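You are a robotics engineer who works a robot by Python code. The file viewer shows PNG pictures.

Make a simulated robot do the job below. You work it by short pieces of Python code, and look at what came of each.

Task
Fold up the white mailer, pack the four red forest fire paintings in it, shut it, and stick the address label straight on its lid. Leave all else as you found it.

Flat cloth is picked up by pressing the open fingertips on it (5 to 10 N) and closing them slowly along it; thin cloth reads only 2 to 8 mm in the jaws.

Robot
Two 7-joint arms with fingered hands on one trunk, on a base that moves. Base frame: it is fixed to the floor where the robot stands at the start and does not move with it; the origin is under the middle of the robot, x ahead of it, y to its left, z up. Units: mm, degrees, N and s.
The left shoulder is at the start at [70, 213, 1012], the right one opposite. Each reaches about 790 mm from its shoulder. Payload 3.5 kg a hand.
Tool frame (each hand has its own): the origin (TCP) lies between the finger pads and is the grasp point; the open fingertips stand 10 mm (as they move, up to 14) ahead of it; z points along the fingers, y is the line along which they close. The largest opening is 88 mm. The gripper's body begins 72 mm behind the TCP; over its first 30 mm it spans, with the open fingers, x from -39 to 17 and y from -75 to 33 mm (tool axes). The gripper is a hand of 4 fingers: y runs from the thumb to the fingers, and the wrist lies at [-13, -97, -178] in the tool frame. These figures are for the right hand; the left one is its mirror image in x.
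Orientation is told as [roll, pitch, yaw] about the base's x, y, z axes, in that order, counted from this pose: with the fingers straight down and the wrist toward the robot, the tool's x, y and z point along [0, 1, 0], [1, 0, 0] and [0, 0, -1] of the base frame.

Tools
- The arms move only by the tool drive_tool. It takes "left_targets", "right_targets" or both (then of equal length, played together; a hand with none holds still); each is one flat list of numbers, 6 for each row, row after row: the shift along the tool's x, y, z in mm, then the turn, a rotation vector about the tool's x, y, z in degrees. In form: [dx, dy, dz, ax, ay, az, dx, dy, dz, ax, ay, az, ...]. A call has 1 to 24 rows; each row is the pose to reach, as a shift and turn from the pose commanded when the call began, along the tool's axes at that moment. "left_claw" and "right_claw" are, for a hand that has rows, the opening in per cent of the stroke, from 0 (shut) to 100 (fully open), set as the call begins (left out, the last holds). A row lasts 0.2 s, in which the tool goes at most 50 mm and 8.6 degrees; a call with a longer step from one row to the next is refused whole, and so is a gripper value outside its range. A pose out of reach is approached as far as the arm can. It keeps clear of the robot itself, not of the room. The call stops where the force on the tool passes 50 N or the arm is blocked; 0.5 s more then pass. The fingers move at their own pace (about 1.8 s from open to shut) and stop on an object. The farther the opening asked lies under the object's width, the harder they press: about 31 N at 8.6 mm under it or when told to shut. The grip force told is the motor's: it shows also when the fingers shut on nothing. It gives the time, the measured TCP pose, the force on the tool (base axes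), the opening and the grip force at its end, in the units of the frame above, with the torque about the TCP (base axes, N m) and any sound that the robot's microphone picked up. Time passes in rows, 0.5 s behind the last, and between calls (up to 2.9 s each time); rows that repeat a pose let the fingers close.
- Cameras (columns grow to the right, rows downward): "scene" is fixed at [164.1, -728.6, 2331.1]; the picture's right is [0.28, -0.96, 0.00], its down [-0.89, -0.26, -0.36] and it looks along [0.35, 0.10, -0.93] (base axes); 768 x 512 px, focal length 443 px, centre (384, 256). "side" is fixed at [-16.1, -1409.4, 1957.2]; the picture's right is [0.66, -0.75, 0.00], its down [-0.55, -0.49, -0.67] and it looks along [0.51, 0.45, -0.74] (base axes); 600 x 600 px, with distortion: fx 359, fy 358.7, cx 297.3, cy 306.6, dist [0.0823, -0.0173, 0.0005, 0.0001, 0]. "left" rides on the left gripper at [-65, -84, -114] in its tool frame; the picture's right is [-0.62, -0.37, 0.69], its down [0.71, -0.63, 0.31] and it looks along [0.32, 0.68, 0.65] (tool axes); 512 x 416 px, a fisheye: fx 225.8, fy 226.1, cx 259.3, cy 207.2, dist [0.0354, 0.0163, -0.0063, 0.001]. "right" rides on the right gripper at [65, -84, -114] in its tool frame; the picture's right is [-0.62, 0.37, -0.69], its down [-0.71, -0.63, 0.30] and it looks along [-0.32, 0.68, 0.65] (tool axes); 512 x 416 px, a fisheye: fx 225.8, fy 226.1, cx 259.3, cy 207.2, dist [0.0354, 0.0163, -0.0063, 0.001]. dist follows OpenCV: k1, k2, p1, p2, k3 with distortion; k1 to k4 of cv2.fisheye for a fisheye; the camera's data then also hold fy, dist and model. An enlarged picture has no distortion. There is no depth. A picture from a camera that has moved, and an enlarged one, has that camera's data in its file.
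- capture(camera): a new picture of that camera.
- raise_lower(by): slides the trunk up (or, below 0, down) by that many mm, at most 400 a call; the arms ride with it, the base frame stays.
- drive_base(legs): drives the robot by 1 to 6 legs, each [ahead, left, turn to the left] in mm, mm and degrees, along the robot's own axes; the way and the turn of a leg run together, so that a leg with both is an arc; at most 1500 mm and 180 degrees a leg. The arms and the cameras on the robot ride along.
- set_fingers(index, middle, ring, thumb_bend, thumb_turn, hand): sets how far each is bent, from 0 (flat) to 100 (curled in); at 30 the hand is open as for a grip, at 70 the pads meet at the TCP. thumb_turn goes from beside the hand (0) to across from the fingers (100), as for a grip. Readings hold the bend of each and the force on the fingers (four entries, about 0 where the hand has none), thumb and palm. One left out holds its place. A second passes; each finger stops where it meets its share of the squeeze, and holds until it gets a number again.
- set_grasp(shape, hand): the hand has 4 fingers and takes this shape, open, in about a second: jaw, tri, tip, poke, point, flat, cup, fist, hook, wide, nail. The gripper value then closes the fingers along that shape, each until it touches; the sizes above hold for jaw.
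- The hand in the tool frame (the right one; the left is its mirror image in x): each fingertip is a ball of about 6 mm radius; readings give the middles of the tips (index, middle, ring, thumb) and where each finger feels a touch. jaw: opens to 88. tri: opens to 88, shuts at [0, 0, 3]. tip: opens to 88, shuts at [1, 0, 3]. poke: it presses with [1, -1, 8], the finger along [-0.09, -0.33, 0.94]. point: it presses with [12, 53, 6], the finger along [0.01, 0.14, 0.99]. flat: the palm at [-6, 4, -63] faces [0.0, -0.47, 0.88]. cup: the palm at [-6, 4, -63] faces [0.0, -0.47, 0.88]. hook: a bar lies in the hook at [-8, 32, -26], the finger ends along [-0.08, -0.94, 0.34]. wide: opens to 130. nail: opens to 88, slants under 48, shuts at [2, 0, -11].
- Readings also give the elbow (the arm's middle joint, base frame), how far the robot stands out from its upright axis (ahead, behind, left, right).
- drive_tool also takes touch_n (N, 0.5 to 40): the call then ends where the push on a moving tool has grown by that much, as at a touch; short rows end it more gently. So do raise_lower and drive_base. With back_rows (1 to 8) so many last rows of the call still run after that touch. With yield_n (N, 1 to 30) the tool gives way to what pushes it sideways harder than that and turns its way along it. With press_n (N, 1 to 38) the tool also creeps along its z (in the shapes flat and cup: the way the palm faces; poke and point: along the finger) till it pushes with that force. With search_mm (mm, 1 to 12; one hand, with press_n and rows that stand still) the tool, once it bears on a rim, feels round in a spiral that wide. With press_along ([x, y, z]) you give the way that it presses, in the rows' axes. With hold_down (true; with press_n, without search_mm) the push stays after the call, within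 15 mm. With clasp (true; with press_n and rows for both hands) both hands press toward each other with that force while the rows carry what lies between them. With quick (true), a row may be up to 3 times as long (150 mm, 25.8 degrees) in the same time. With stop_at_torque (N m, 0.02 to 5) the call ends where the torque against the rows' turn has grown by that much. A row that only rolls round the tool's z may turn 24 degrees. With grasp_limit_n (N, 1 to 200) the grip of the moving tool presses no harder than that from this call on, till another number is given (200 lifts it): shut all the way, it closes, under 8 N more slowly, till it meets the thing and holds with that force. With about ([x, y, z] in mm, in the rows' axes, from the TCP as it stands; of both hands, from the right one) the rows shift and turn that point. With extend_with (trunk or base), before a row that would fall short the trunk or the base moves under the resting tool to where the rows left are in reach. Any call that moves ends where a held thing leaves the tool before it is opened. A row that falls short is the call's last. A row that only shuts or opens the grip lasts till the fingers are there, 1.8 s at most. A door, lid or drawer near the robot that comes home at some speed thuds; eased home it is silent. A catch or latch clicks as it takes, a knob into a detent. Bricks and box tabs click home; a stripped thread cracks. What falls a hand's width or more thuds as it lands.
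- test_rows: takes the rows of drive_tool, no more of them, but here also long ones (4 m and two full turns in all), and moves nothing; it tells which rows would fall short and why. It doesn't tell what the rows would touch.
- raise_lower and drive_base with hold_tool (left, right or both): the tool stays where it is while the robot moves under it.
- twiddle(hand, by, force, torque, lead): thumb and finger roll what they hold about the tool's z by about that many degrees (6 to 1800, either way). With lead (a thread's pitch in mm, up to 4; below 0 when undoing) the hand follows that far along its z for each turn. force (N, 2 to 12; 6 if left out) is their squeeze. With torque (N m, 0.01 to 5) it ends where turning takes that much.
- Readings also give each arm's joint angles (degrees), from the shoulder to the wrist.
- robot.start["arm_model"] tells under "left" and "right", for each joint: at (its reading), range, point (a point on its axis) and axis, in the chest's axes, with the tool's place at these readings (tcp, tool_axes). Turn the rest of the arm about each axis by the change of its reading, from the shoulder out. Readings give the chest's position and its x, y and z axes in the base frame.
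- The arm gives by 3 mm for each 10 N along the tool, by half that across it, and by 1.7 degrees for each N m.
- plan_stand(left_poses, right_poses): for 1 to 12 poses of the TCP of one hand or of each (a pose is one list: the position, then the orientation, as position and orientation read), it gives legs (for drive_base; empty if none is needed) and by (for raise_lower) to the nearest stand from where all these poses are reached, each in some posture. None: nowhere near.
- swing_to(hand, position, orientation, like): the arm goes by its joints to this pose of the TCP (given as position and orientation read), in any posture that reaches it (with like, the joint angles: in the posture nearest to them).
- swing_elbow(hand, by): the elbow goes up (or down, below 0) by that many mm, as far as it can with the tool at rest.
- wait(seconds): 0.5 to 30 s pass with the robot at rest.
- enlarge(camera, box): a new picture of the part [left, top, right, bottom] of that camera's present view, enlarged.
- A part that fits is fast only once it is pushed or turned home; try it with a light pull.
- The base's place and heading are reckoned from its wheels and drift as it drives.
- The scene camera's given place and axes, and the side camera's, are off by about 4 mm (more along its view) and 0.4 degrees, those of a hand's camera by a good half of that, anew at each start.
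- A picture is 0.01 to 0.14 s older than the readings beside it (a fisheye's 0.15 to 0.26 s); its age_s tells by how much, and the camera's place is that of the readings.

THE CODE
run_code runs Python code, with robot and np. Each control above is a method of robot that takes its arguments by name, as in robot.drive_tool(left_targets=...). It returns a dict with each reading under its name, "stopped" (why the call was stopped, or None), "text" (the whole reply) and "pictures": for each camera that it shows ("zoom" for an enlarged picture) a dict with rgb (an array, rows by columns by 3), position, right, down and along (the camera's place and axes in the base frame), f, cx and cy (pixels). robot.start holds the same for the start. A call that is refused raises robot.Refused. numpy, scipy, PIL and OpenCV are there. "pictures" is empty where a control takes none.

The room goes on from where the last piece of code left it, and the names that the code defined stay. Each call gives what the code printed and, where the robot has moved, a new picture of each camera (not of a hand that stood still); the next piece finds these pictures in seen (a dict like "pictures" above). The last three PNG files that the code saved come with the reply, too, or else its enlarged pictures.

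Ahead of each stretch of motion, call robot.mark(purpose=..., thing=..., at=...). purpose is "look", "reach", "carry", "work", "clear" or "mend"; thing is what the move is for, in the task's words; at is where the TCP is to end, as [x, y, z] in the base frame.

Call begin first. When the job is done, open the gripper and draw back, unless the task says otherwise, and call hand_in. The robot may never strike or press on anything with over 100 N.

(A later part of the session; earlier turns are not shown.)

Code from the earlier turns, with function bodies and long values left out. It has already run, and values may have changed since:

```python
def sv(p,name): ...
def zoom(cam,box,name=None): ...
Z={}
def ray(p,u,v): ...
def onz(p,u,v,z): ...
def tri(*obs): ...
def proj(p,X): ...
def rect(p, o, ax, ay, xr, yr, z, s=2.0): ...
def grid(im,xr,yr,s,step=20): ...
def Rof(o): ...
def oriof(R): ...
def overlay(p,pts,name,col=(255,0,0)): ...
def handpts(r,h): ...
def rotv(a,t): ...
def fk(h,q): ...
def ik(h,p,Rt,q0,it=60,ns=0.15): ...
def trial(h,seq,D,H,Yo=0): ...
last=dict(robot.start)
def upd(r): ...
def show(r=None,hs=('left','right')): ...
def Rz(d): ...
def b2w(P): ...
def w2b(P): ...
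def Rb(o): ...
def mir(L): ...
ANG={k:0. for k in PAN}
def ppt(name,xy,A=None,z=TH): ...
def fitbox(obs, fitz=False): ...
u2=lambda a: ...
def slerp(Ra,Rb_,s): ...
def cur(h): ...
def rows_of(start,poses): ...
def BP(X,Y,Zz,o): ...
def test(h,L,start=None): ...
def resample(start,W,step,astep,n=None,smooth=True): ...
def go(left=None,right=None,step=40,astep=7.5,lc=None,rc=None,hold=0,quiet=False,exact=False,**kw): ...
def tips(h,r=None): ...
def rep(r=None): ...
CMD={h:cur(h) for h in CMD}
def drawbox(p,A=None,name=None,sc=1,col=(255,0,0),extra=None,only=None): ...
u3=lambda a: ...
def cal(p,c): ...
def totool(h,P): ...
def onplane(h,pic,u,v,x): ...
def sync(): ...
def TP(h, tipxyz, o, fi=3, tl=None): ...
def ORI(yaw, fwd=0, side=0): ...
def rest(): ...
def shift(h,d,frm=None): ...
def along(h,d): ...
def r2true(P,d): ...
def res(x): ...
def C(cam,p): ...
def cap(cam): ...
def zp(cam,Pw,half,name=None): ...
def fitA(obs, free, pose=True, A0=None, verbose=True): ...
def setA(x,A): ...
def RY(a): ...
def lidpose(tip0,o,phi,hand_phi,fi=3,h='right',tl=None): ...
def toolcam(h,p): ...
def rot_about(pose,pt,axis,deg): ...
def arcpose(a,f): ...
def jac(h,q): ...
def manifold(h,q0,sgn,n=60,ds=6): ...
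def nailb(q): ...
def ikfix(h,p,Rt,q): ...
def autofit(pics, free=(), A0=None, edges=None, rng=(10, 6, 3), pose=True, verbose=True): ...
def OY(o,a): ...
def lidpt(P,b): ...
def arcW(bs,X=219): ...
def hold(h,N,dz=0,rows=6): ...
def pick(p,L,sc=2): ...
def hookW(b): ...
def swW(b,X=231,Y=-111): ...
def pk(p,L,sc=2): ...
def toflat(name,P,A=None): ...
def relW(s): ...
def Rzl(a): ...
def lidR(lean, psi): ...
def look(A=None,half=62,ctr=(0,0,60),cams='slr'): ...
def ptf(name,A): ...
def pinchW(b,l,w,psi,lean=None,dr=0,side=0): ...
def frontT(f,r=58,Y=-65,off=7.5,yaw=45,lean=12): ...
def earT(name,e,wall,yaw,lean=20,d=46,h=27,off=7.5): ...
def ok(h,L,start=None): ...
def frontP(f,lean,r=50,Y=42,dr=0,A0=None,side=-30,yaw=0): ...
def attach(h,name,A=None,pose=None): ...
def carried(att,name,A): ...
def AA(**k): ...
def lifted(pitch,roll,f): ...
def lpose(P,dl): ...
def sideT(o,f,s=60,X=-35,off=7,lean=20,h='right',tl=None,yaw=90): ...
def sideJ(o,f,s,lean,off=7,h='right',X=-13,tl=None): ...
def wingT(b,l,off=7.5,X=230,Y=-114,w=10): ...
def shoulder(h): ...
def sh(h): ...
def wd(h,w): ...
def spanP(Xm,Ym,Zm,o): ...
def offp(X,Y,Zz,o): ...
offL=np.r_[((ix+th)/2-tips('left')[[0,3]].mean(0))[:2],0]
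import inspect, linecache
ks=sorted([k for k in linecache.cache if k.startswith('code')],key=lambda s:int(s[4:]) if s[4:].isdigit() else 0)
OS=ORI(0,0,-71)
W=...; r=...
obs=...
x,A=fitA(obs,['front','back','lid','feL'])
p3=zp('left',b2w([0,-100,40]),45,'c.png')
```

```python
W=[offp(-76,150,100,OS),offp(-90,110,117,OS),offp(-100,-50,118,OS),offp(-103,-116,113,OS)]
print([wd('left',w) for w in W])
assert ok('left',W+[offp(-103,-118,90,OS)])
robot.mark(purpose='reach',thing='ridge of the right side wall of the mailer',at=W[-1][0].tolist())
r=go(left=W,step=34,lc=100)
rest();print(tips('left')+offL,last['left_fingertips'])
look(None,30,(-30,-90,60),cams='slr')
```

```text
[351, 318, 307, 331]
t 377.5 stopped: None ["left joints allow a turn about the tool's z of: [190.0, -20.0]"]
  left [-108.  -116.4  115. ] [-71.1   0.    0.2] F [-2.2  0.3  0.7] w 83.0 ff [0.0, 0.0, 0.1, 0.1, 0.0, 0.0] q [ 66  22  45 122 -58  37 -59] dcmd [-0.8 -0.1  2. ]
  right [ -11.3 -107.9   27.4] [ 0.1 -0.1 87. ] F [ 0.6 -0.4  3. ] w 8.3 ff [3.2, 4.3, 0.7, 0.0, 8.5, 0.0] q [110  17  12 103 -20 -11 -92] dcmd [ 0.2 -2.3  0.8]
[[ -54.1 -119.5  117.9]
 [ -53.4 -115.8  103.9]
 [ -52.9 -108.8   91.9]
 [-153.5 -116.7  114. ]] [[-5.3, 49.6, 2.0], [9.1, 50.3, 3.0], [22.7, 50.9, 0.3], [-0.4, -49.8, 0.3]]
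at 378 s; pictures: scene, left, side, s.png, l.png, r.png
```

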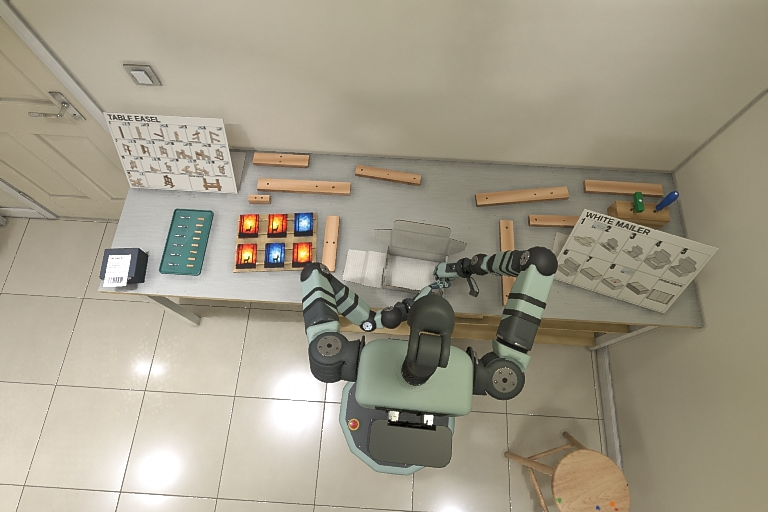

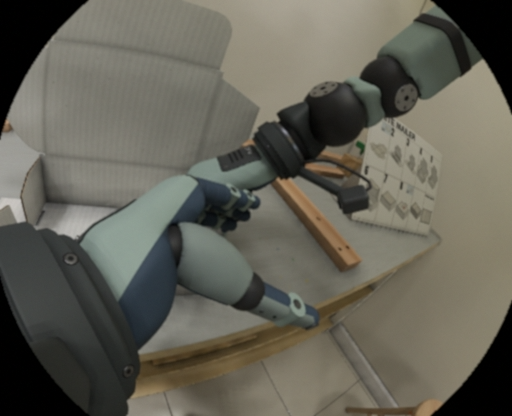

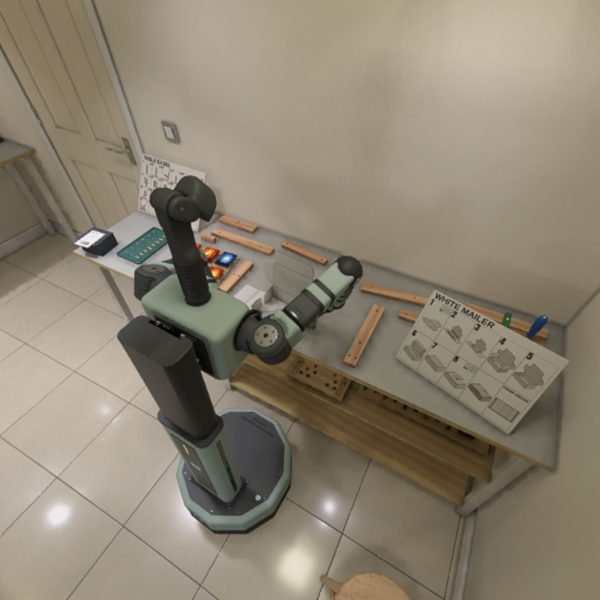

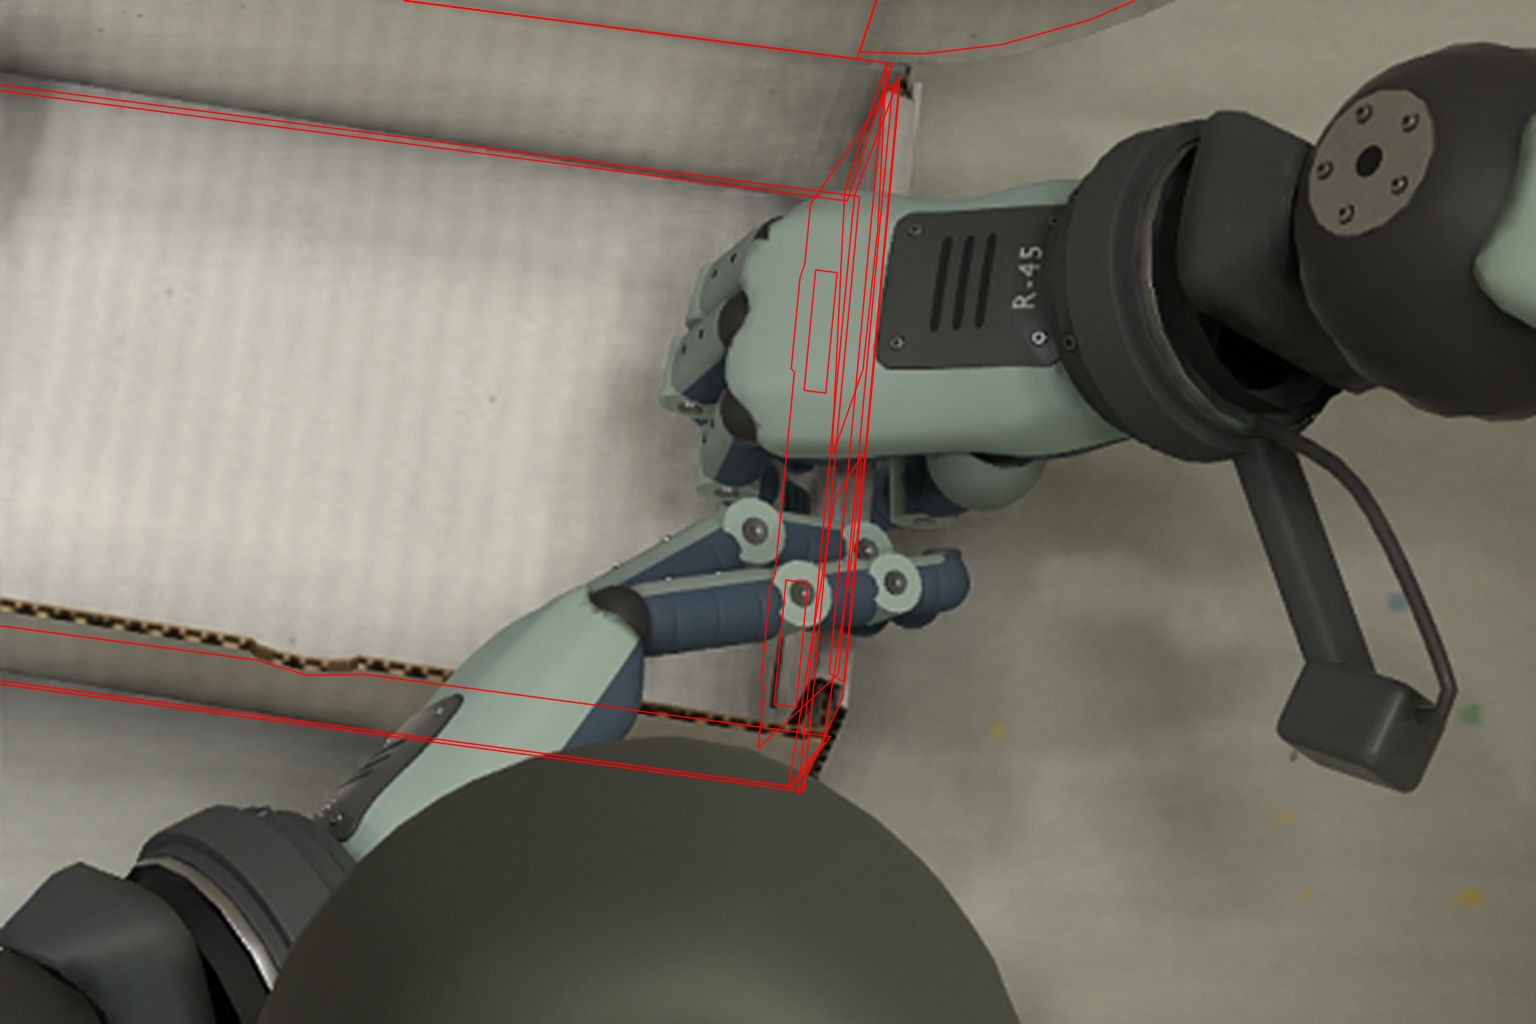

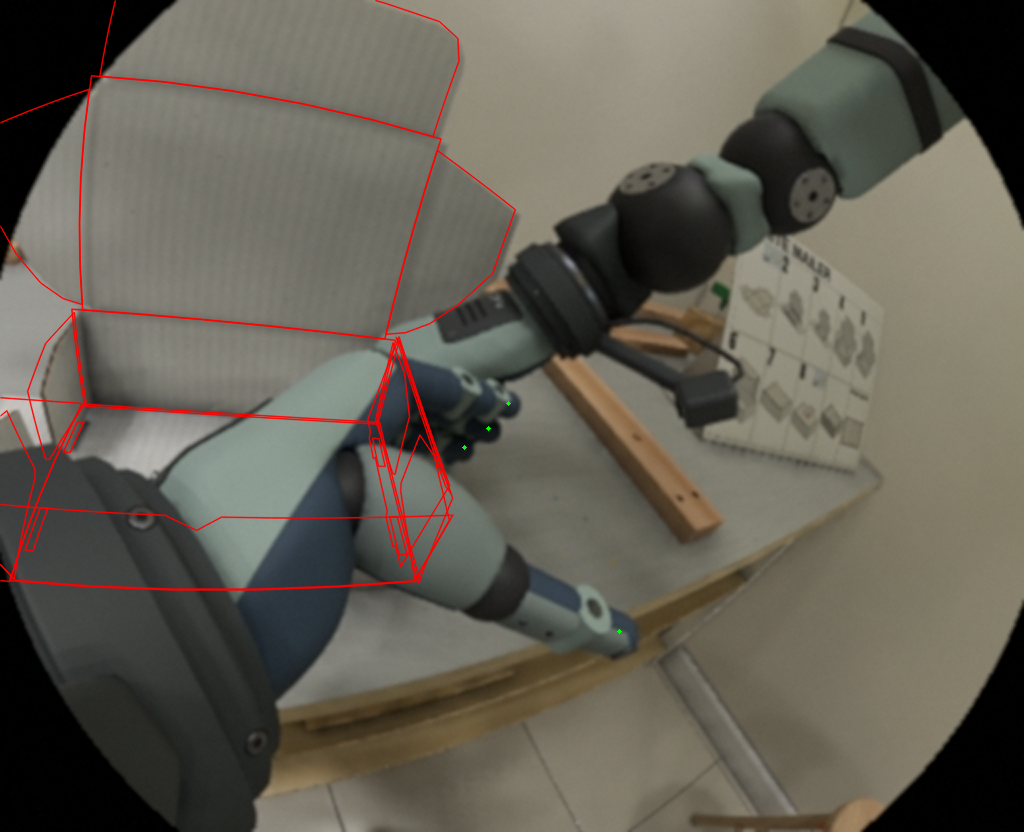

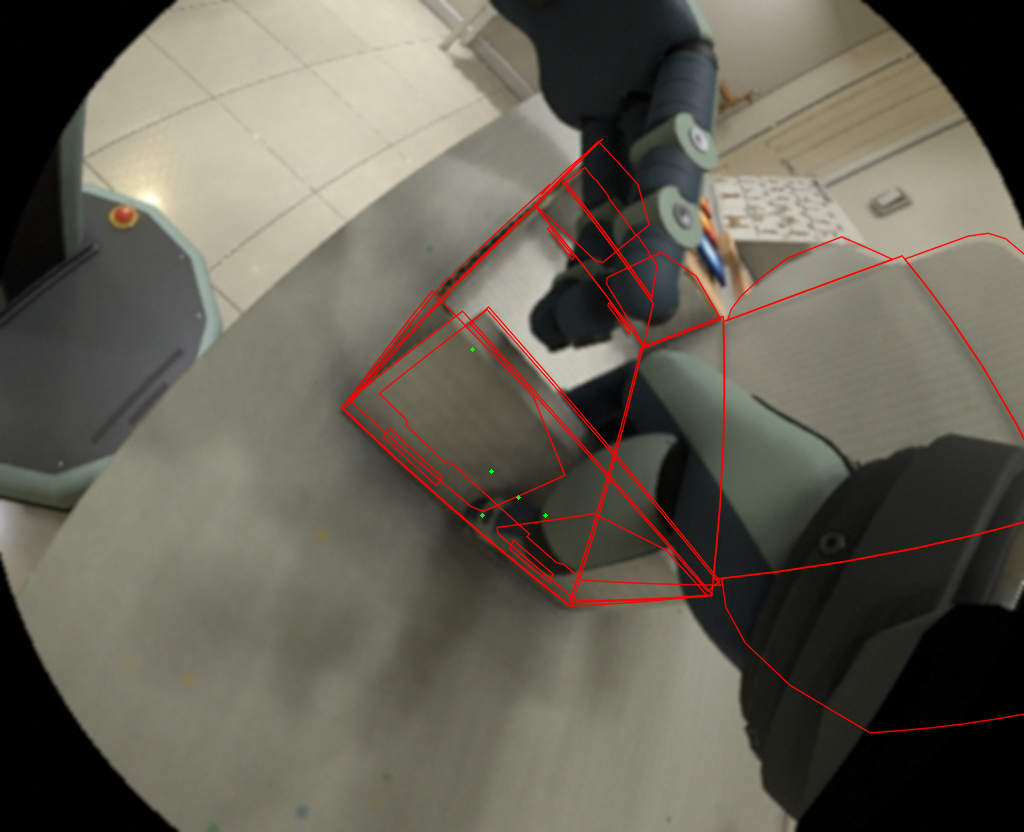

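```python
W=[shift('left',[0,-6,-3])]+[shift('left',[0,-7,-d]) for d in np.arange(6,25,1.5)]
assert ok('left',W)
robot.mark(purpose='work',thing='right side wall of the mailer (press its tabs home)',at=W[6][0].tolist())
r=go(left=W,exact=True,touch_n=20)
print([l for l in r['text'].split('\n') if 'sound' in l or 'click' in l])
rest();print(tips('left')+offL,last['left_fingertips'],r.get('left_touch'),tips('right'))
p1=zp('scene',b2w([-45,-100,35]),12,'a.png');p2=zoom('right',[180,100,320,240],'b.png')
```

```text
t 380.9 stopped: None ["left joints allow a turn about the tool's z of: [190.0, -30.0]"]
  left [-107.8 -122.5   93.6] [-71.2  -0.7   0.2] F [-0.9  0.9  8.6] w 83.0 ff [0.0, 0.0, 9.2, 0.0, 0.1, 0.1] q [ 62  21  45 117 -58  34 -59] dcmd [0.  0.9 4. ]
  right [ -11.6 -107.9   27.2] [ 0.1 -0.1 87. ] F [ 0.5 -1.8  2. ] w 9.2 ff [3.0, 4.1, 0.7, 0.0, 8.6, 0.0] q [110  17  12 103 -20 -11 -92] dcmd [-1.2 -1.3  0.7]
[]
[[ -52.9 -124.4   97.8]
 [ -52.1 -120.6   83.9]
 [ -53.4 -113.6   74.8]
 [-152.3 -121.7   92.3]] [[-5.3, 49.6, 2.0], [9.1, 50.3, 3.0], [20.0, 48.9, -0.7], [-0.4, -49.8, 0.3]] [None, None, [23.6, 50.6, -11.5], None] [[ -14.9  -97.5   23.3]
 [  -0.2  -97.9   23.9]
 [  13.1  -96.9   25.8]
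 [ -10.1 -114.4   24.4]]
at 381 s; pictures: scene, left, side, a.png, b.png
```

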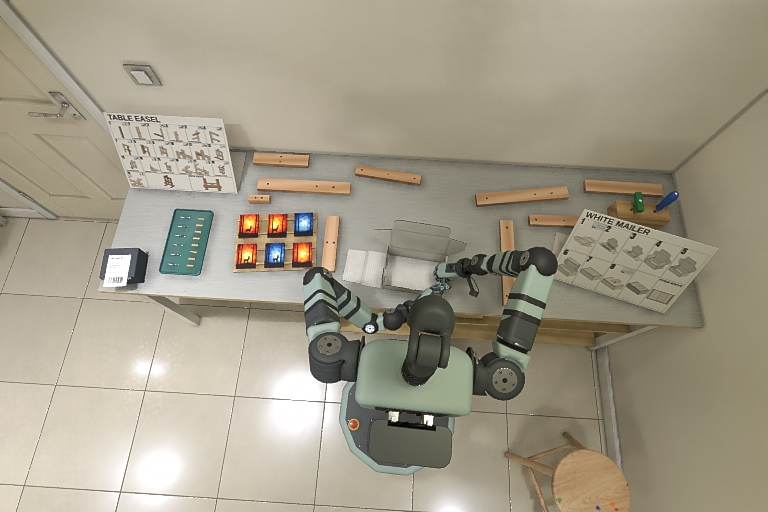

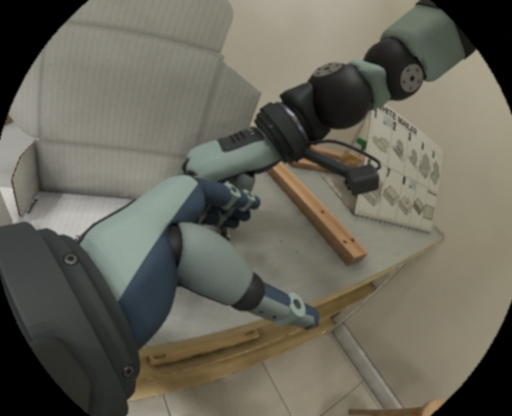

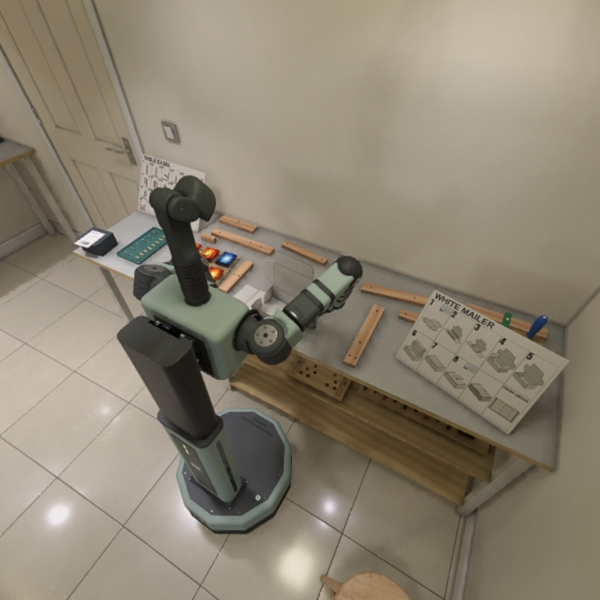

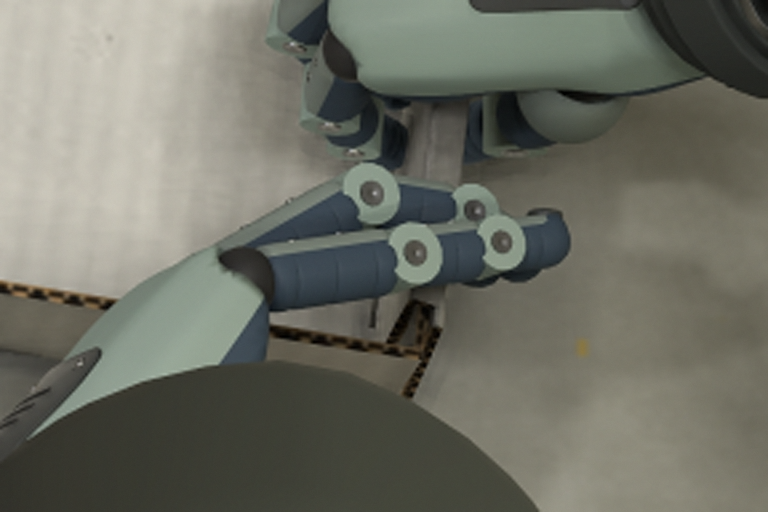

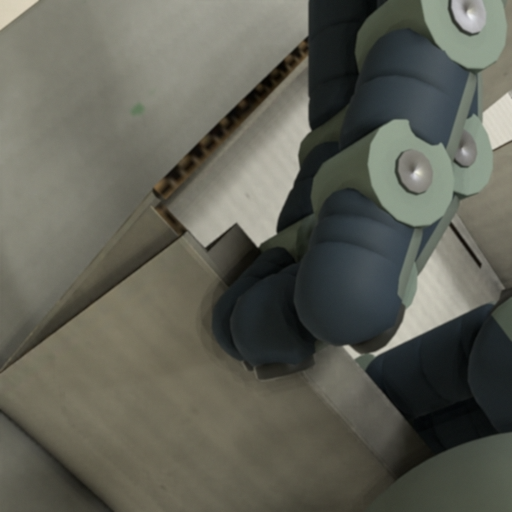

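```python
for t in (30,39,50,60,70,80,90):
    A=AA(outR=90,topR=t,inR=173-t)
    P=b2w(ppt('topR',[(-64.08,-177.94),(-64.08,-183.85)],A,z=0));uv=proj(p2,P)
    Po=b2w(ppt('outR',[(-67.5,-177.94)],A,z=0));uo=proj(p2,Po)
    print(t,uv.round(0).tolist(),(uv[1]-uv[0]).round(1),uo.round(0), ppt('inR',[(-35,-254.8)],A,z=1).round(1), ppt('topR',[(-35,-183.85)],A,z=0).round(1))
p4=zoom('right',[215,145,265,195],'c.png')
p5=zp('side',b2w([0,-60,35]),22,'d.png')
p1=zp('scene',b2w([-55,-100,50]),6,'a.png')
```

```text
30 [[211.0, 245.0], [243.0, 217.0]] [ 32.2 -28. ] [[191. 229.]] [[-35.  -95.8   6.2]] [[ -35.  -105.4   77.1]]
39 [[212.0, 245.0], [243.0, 215.0]] [ 31.9 -29.1] [[191. 229.]] [[-35.  -95.1   5.7]] [[ -35.  -104.5   76.7]]
50 [[213.0, 244.0], [243.0, 214.0]] [ 30.3 -29.3] [[191. 229.]] [[-35.  -94.3   4.9]] [[ -35.  -103.6   76.1]]
60 [[213.0, 243.0], [241.0, 214.0]] [ 28.  -28.6] [[191. 229.]] [[-35.  -93.7   4. ]] [[ -35.  -102.8   75.3]]
70 [[214.0, 242.0], [239.0, 215.0]] [ 24.9 -27.1] [[191. 229.]] [[-35.  -93.2   3.1]] [[ -35.  -102.2   74.4]]
80 [[215.0, 241.0], [236.0, 216.0]] [ 21.  -24.7] [[191. 229.]] [[-35.  -93.    2.1]] [[ -35.  -101.8   73.5]]
90 [[215.0, 240.0], [232.0, 219.0]] [ 16.6 -21.7] [[191. 229.]] [[-35.  -92.9   1.1]] [[ -35.  -101.5   72.5]]
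at 381 s; pictures: c.png, d.png, a.png
```

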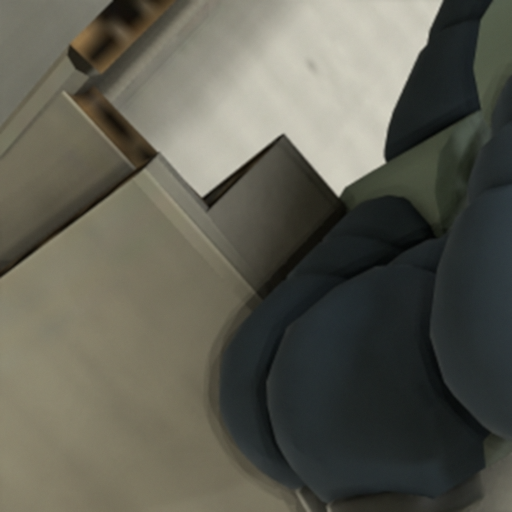

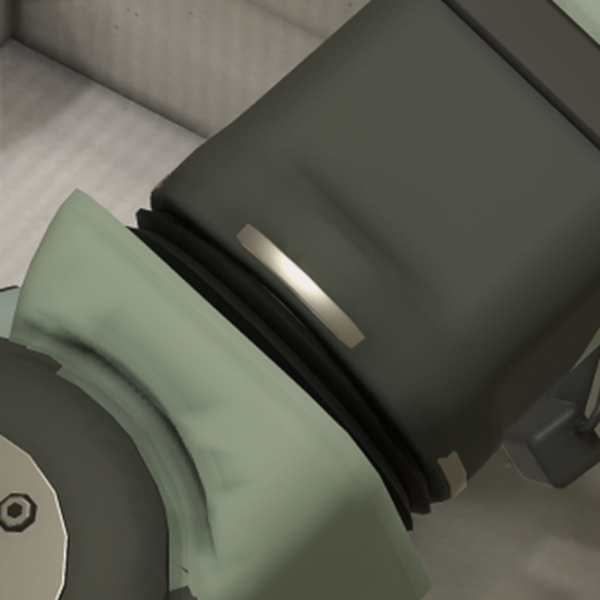

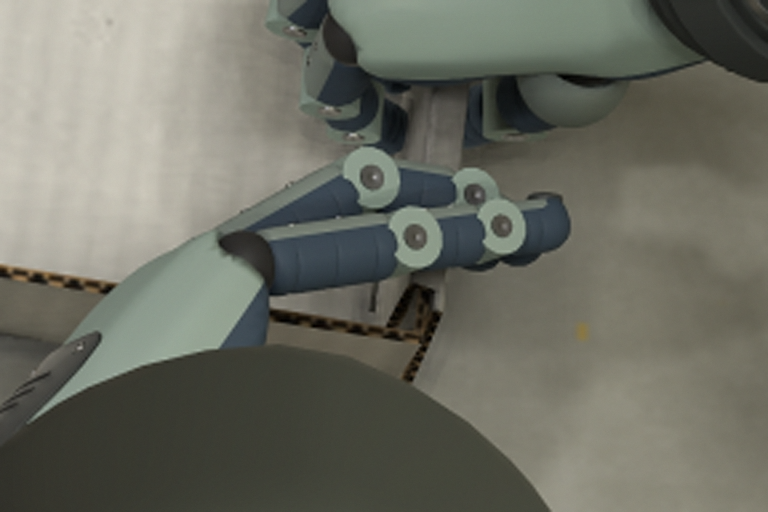

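```python
def snd(r): return [l for l in r['text'].split('\n') if any(w in l.lower() for w in ('sound','click','thud','heard','crack'))]
WL=[shift('left',[0,0,-d]) for d in (4,4,4,4,4,5,6,7,8,9,9,9)]
WR=[shift('right',[0,0,-1])]*len(WL)
r=go(left=WL,right=WR,exact=True,rc=0,grasp_limit_n=200)
print(snd(r))
rest();print(tips('left')+offL,last['left_fingertips'],r.get('left_touch'),tips('right'),r.get('right_touch'))
p1=zp('scene',b2w([-55,-100,50]),6,'a.png');p2=zoom('right',[180,100,320,240],'b.png');p4=zoom('right',[215,145,265,195],'c.png')
```

```text
t 383.8 stopped: None ["left joints allow a turn about the tool's z of: [190.0, -30.0]", "right joints allow a turn about the tool's z of: [300.0, -110.0]"]
  left [-107.6 -123.2   91.4] [-71.4  -2.3   0.4] F [-3.   0.  23.4] w 83.6 ff [0.0, 0.1, 25.1, 0.1, 0.1, 0.0] q [ 61  21  45 116 -60  33 -61] dcmd [-1.  -1.8  7.7]
  right [ -12.1 -108.6   26.2] [ 0.1 -0.1 87. ] F [ 0.2 -2.3  3.1] w 6.8 ff [14.1, 10.0, 2.9, 0.0, 29.0, 0.0] q [110  17  12 102 -20 -11 -92] dcmd [-1.5 -2.1  0.9]
[]
[[ -52.7 -125.4   98. ]
 [ -51.4 -121.7   84.1]
 [ -52.5 -114.7   75. ]
 [-151.8 -123.1   89.8]] [[-5.3, 49.6, 2.0], [9.1, 50.3, 3.0], [20.0, 48.9, -0.7], [-0.4, -49.8, 0.3]] [None, None, [24.7, 50.6, -11.6], None] [[ -17.8  -97.5   23.5]
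 [  -4.5  -98.2   24.1]
 [  10.6  -96.6   27.5]
 [ -11.2 -113.    24.8]] [[5.7, 5.6, 2.3], [-7.4, 6.6, 2.1], [-21.8, 5.9, -0.9], [-0.6, -4.1, 1.1]]
at 384 s; pictures: scene, side, a.png, b.png, c.png
```

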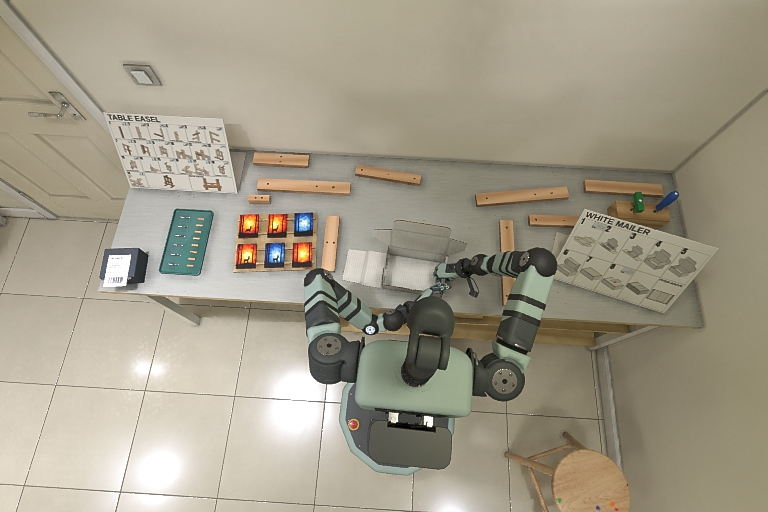

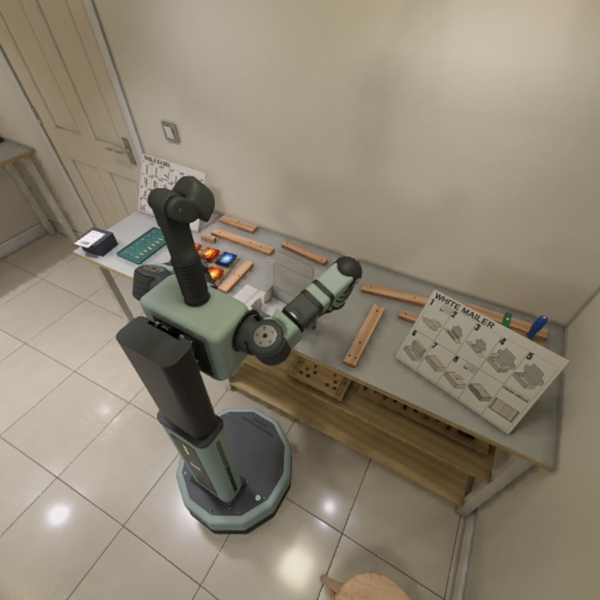

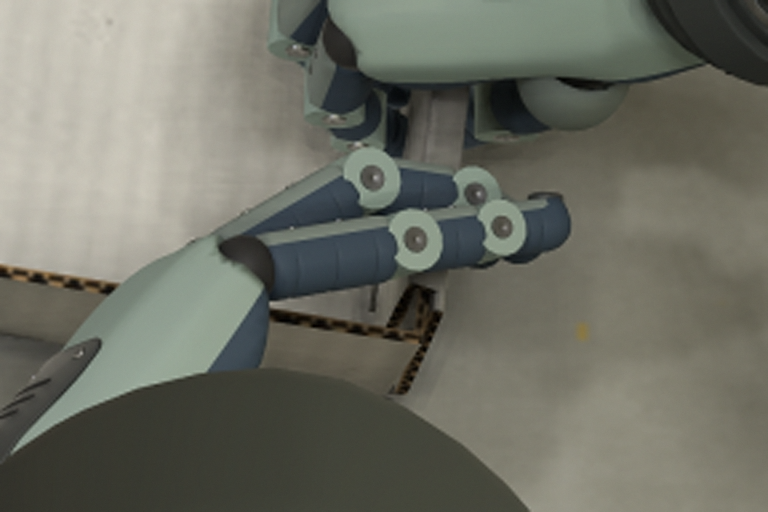

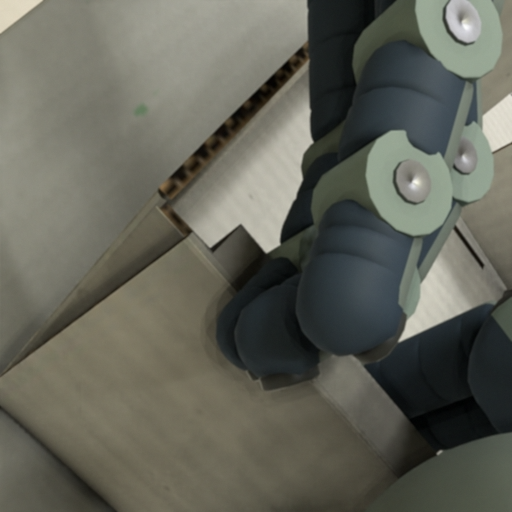

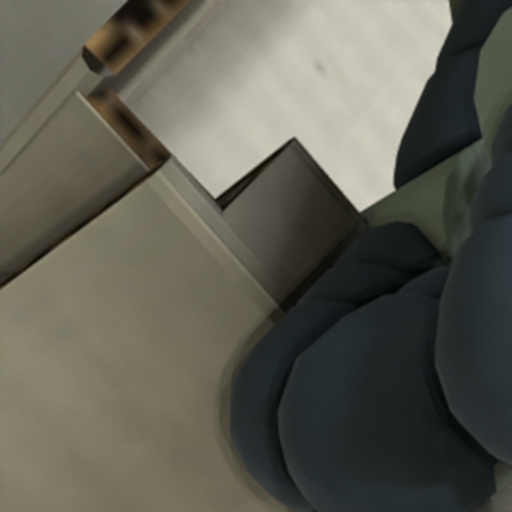

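```python
from PIL import Image, ImageDraw
import cv2
im=p3['rgb'][190:330,50:190].astype(float);im=np.clip((im-20)*1.9,0,255).astype(np.uint8)
im=cv2.resize(im,None,fx=7,fy=7,interpolation=cv2.INTER_CUBIC);I=Image.fromarray(im);I.save('a.png')
d=ImageDraw.Draw(I)
def dl(P,c):
    uv=(proj(p3,b2w(P))-[50,190]+.5)*7;d.line([tuple(u) for u in uv],fill=c,width=1)
dl(np.array([[22.7,-100,2],[47.3,-100,2],[47.3,-104,2],[22.7,-104,2],[22.7,-100,2]]),(255,0,0))
for t,tot,c in ((90,180,(0,255,0)),(39,173,(0,255,255)),(60,181,(255,255,0))):
    dl(ppt('inR',[(64,-230),(61.1,-251.4),(47.3,-251.4),(45.3,-254.8),(24.6,-254.8),(22.7,-251.4),(0,-251.4)],AA(outR=90,topR=t,inR=tot-t),z=0),c)
I.save('b.png')
print(w2b(p3['position']))
```

```text
[-152.1  235.8  166.2]
at 384 s; pictures: a.png, b.png
```

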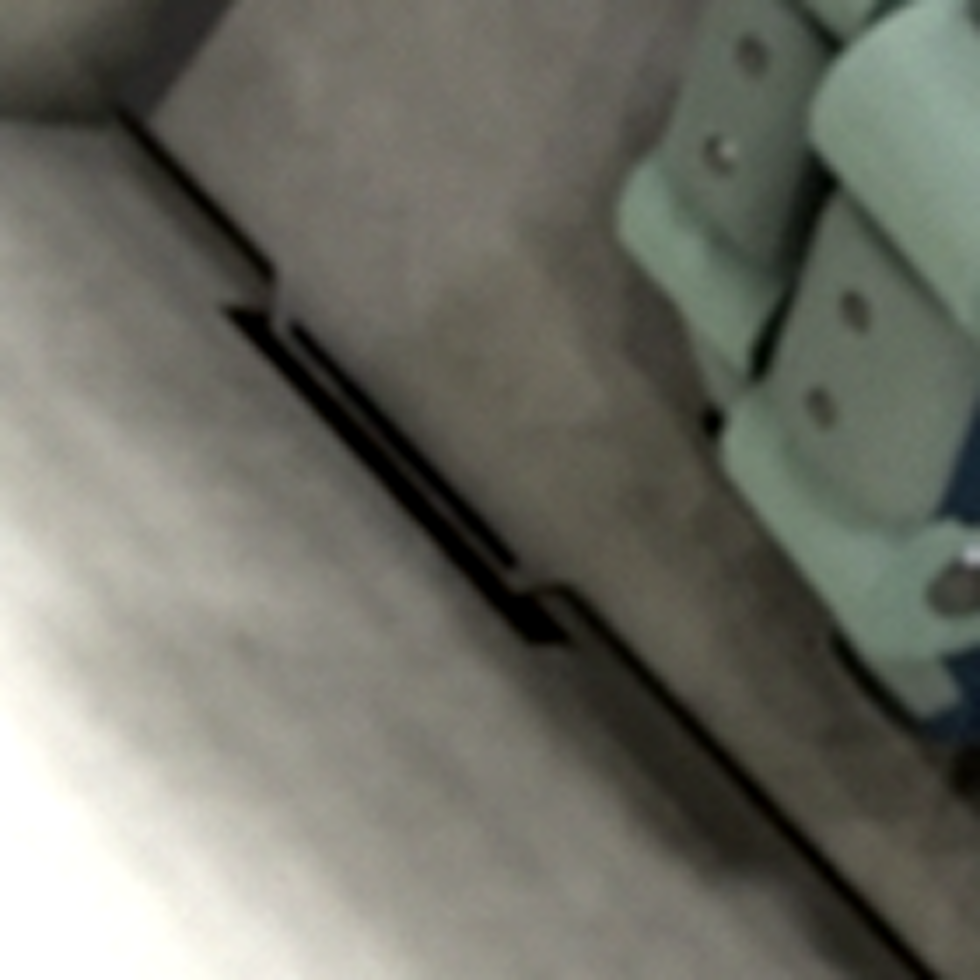

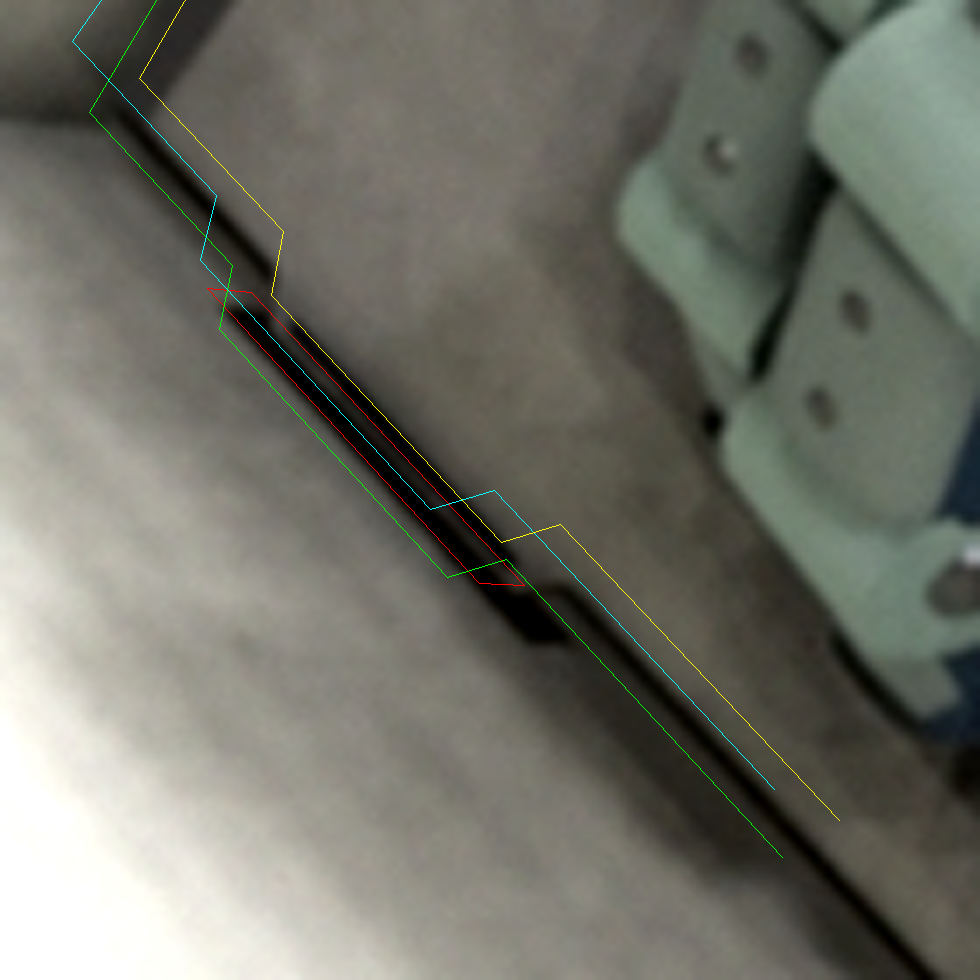

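```python
r=go(right=[CMD['right']]*7,exact=True,rc=0,grasp_limit_n=4)
print(snd(r))
rest();print(tips('left')+offL,last['left_fingertips'],last.get('left_touch'),tips('right'),r.get('right_touch'))
p1=zp('scene',b2w([-55,-100,50]),6,'a.png');p2=zoom('right',[180,100,320,240],'b.png');p4=zoom('right',[215,145,265,195],'c.png')
```

```text
t 386.4 stopped: None ["right joints allow a turn about the tool's z of: [300.0, -110.0]"]
  left [-107.  -123.6   91.7] [-71.5  -2.4   0.3] F [-2.  -0.3 24.2] w 88.2 ff [0.0, 0.0, 24.8, 0.1, 0.0, 0.1] q [ 61  21  45 116 -60  33 -61] dcmd [-0.8 -1.1  0.1]
  right [ -10.9 -106.9   25.6] [ 0.1  0.  87. ] F [-1.9 -0.3 -0.3] w 8.1 ff [0.6, 1.7, 0.5, 0.0, 3.3, 0.1] q [110  16  12 102 -20 -11 -92] dcmd [ 1.1 -0.8 -0.8]
[]
[[ -52.6 -125.8   98.3]
 [ -51.3 -122.1   84.4]
 [ -52.2 -114.8   72.3]
 [-151.8 -123.4   89.8]] [[-5.3, 49.6, 2.0], [9.1, 50.3, 3.0], [22.9, 49.0, -0.1], [-0.4, -49.8, 0.3]] [None, None, [25.3, 50.8, -8.9], None] [[ -16.1  -95.9   21.8]
 [  -2.2  -97.9   21.8]
 [  11.3  -97.7   24.8]
 [ -13.6 -116.7   23.1]] [[4.6, 4.1, 2.8], [-9.6, 5.0, 3.6], [-22.5, 4.4, 0.3], [0.7, -4.2, 2.0]]
at 386 s; pictures: scene, left, side, a.png, b.png, c.png
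```

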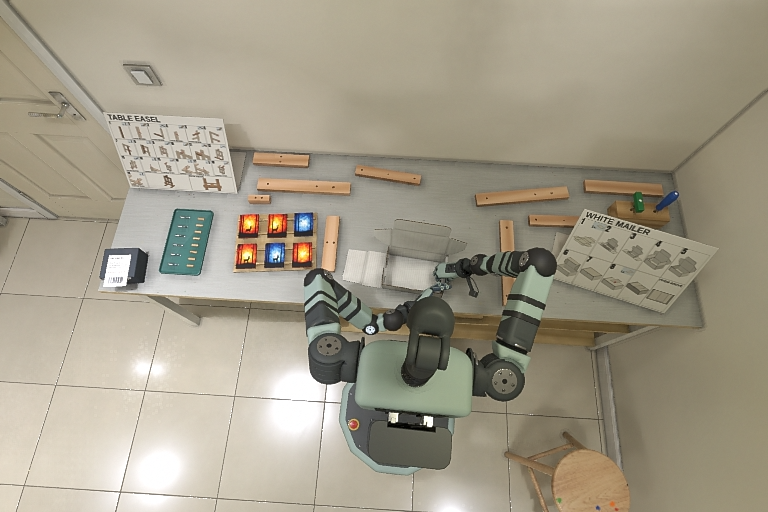

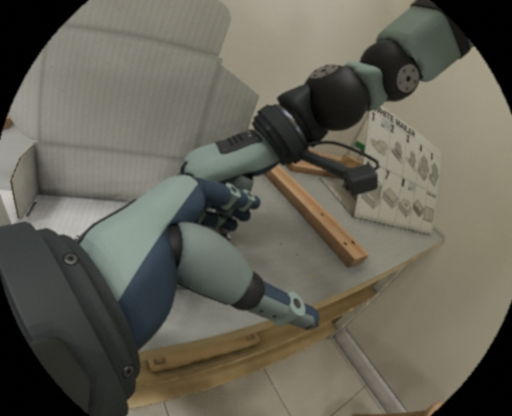

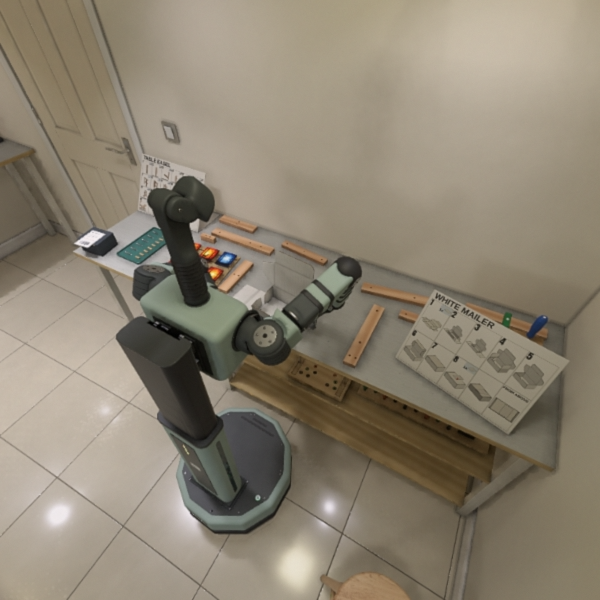

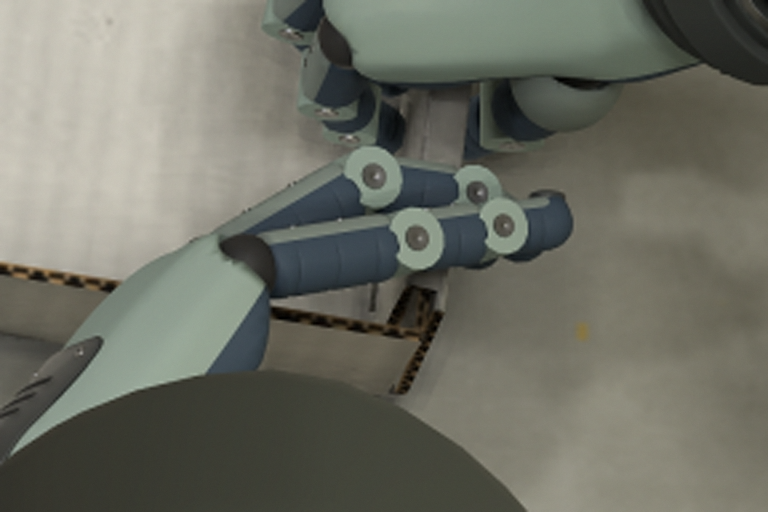

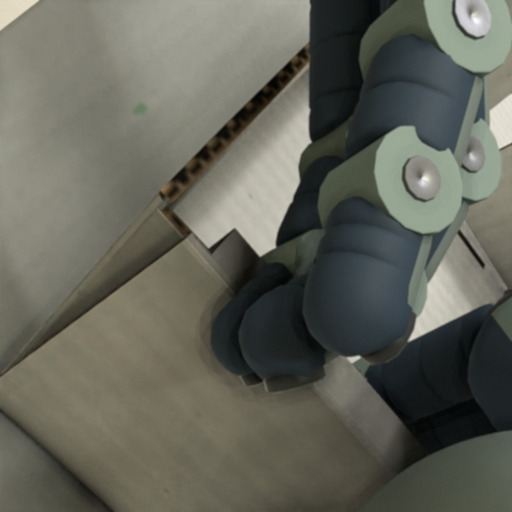

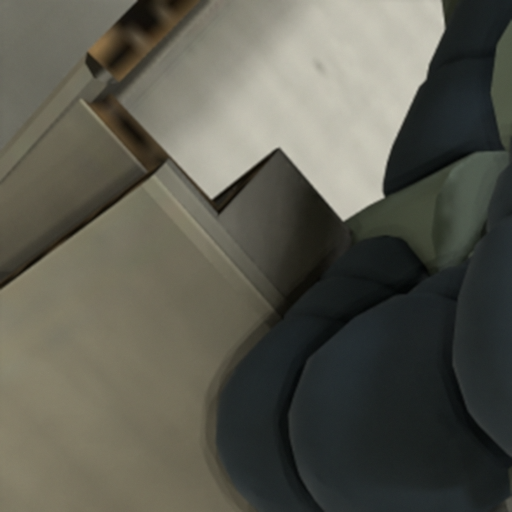

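```python
r=go(right=[CMD['right']]*6,exact=True,rc=0,grasp_limit_n=25)
print(snd(r))
rest();print(tips('right'),r.get('right_touch'))
p1=zp('scene',b2w([-55,-100,50]),6,'a.png');p4=zoom('right',[215,145,265,195],'c.png')
print(r['text'])
```

```text
t 387.6 stopped: None ["right joints allow a turn about the tool's z of: [300.0, -110.0]"]
  left [-106.7 -123.2   91.8] [-71.3  -2.6   0.4] F [-2.2  0.5 24.5] w 88.2 ff [0.1, 0.0, 24.6, 0.1, 0.0, 0.0] q [ 61  21  45 116 -60  33 -61] dcmd [-0.5 -0.3  0.1]
  right [ -12.9 -107.4   25.3] [ 0.   0.1 87.1] F [-3.  -1.2  0.5] w 7.1 ff [10.7, 7.9, 3.1, 0.0, 23.4, 0.0] q [110  16  12 102 -20 -11 -92] dcmd [-0.6 -1.1  0.2]
[]
[[ -16.2  -97.3   23.2]
 [  -0.6  -97.9   24.7]
 [  11.   -96.2   24.8]
 [ -11.7 -114.4   23.4]] [[3.5, 5.0, 2.2], [-10.1, 4.1, 1.9], [-22.1, 6.3, -0.6], [-0.4, -3.8, 2.0]]
clock: 387.6
left_position: [611.9, -850.1, 891.6]
left_orientation: [-71.3, -2.6, 8.2]
left_contact_force: [-2.2, 0.2, 24.5]
left_mean force: [-2.5, 0.68, 23.92]
left_torque: [0.57, -1.11, 0.05]
left_width: 88.2
left_gripper_force: 0.1
left_shape: jaw
left_bend: [30.0, 30.0, 30.0, 30.0, 97.0]
left_finger forces: [0.1, 0.0, 24.6, 0.1, 0.0, 0.0]
left_fingertips: [[-5.3, 49.6, 2.0], [9.1, 50.3, 3.0], [22.4, 51.1, 0.8], [-0.4, -49.8, 0.3]]
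left_touch: [-, -, [26.4, 50.8, -8.0], -]
left_joint angles: [61.4, 20.6, 45.2, 115.7, -59.8, 33.1, -60.7]
left_elbow: [512.8, -449.2, 1041.8]
right_position: [702.7, -821.8, 825.1]
right_orientation: [0.0, 0.1, 94.9]
right_contact_force: [-2.8, -1.6, 0.5]
right_mean force: [-1.79, -1.6, 0.38]
right_torque: [0.01, 0.03, 0.12]
right_width: 7.1
right_gripper_force: 24.9
right_shape: jaw
right_bend: [70.0, 68.0, 67.0, 67.0, 100.0]
right_finger forces: [10.7, 7.9, 3.1, 0.0, 23.4, 0.0]
right_fingertips: [[5.2, 8.4, 2.6], [-10.4, 8.6, 1.1], [-21.9, 10.9, 1.0], [-0.1, -8.4, 2.5]]
right_touch: [[3.5, 5.0, 2.2], [-10.1, 4.1, 1.9], [-22.1, 6.3, -0.6], [-0.4, -3.8, 2.0]]
right_joint angles: [109.5, 16.5, 12.5, 101.8, -20.0, -11.1, -92.2]
right_elbow: [653.0, -1023.6, 1263.7]
right joints allow a turn about the tool's z of: [300.0, -110.0]
trunk travel left (down, up): [-761.0, 79.0]
robot x, y, heading: [262.0, -799.1, 10.2]
stands out: [479.0, 265.0, 368.0, 354.0]
chest position: [260.8, -798.9, 1196.5]
chest axes: [[0.984, 0.1783, 0.0], [-0.1783, 0.984, -0.0002], [0.0, 0.0002, 1.0]]
at 388 s; pictures: scene, side, a.png, c.png
```

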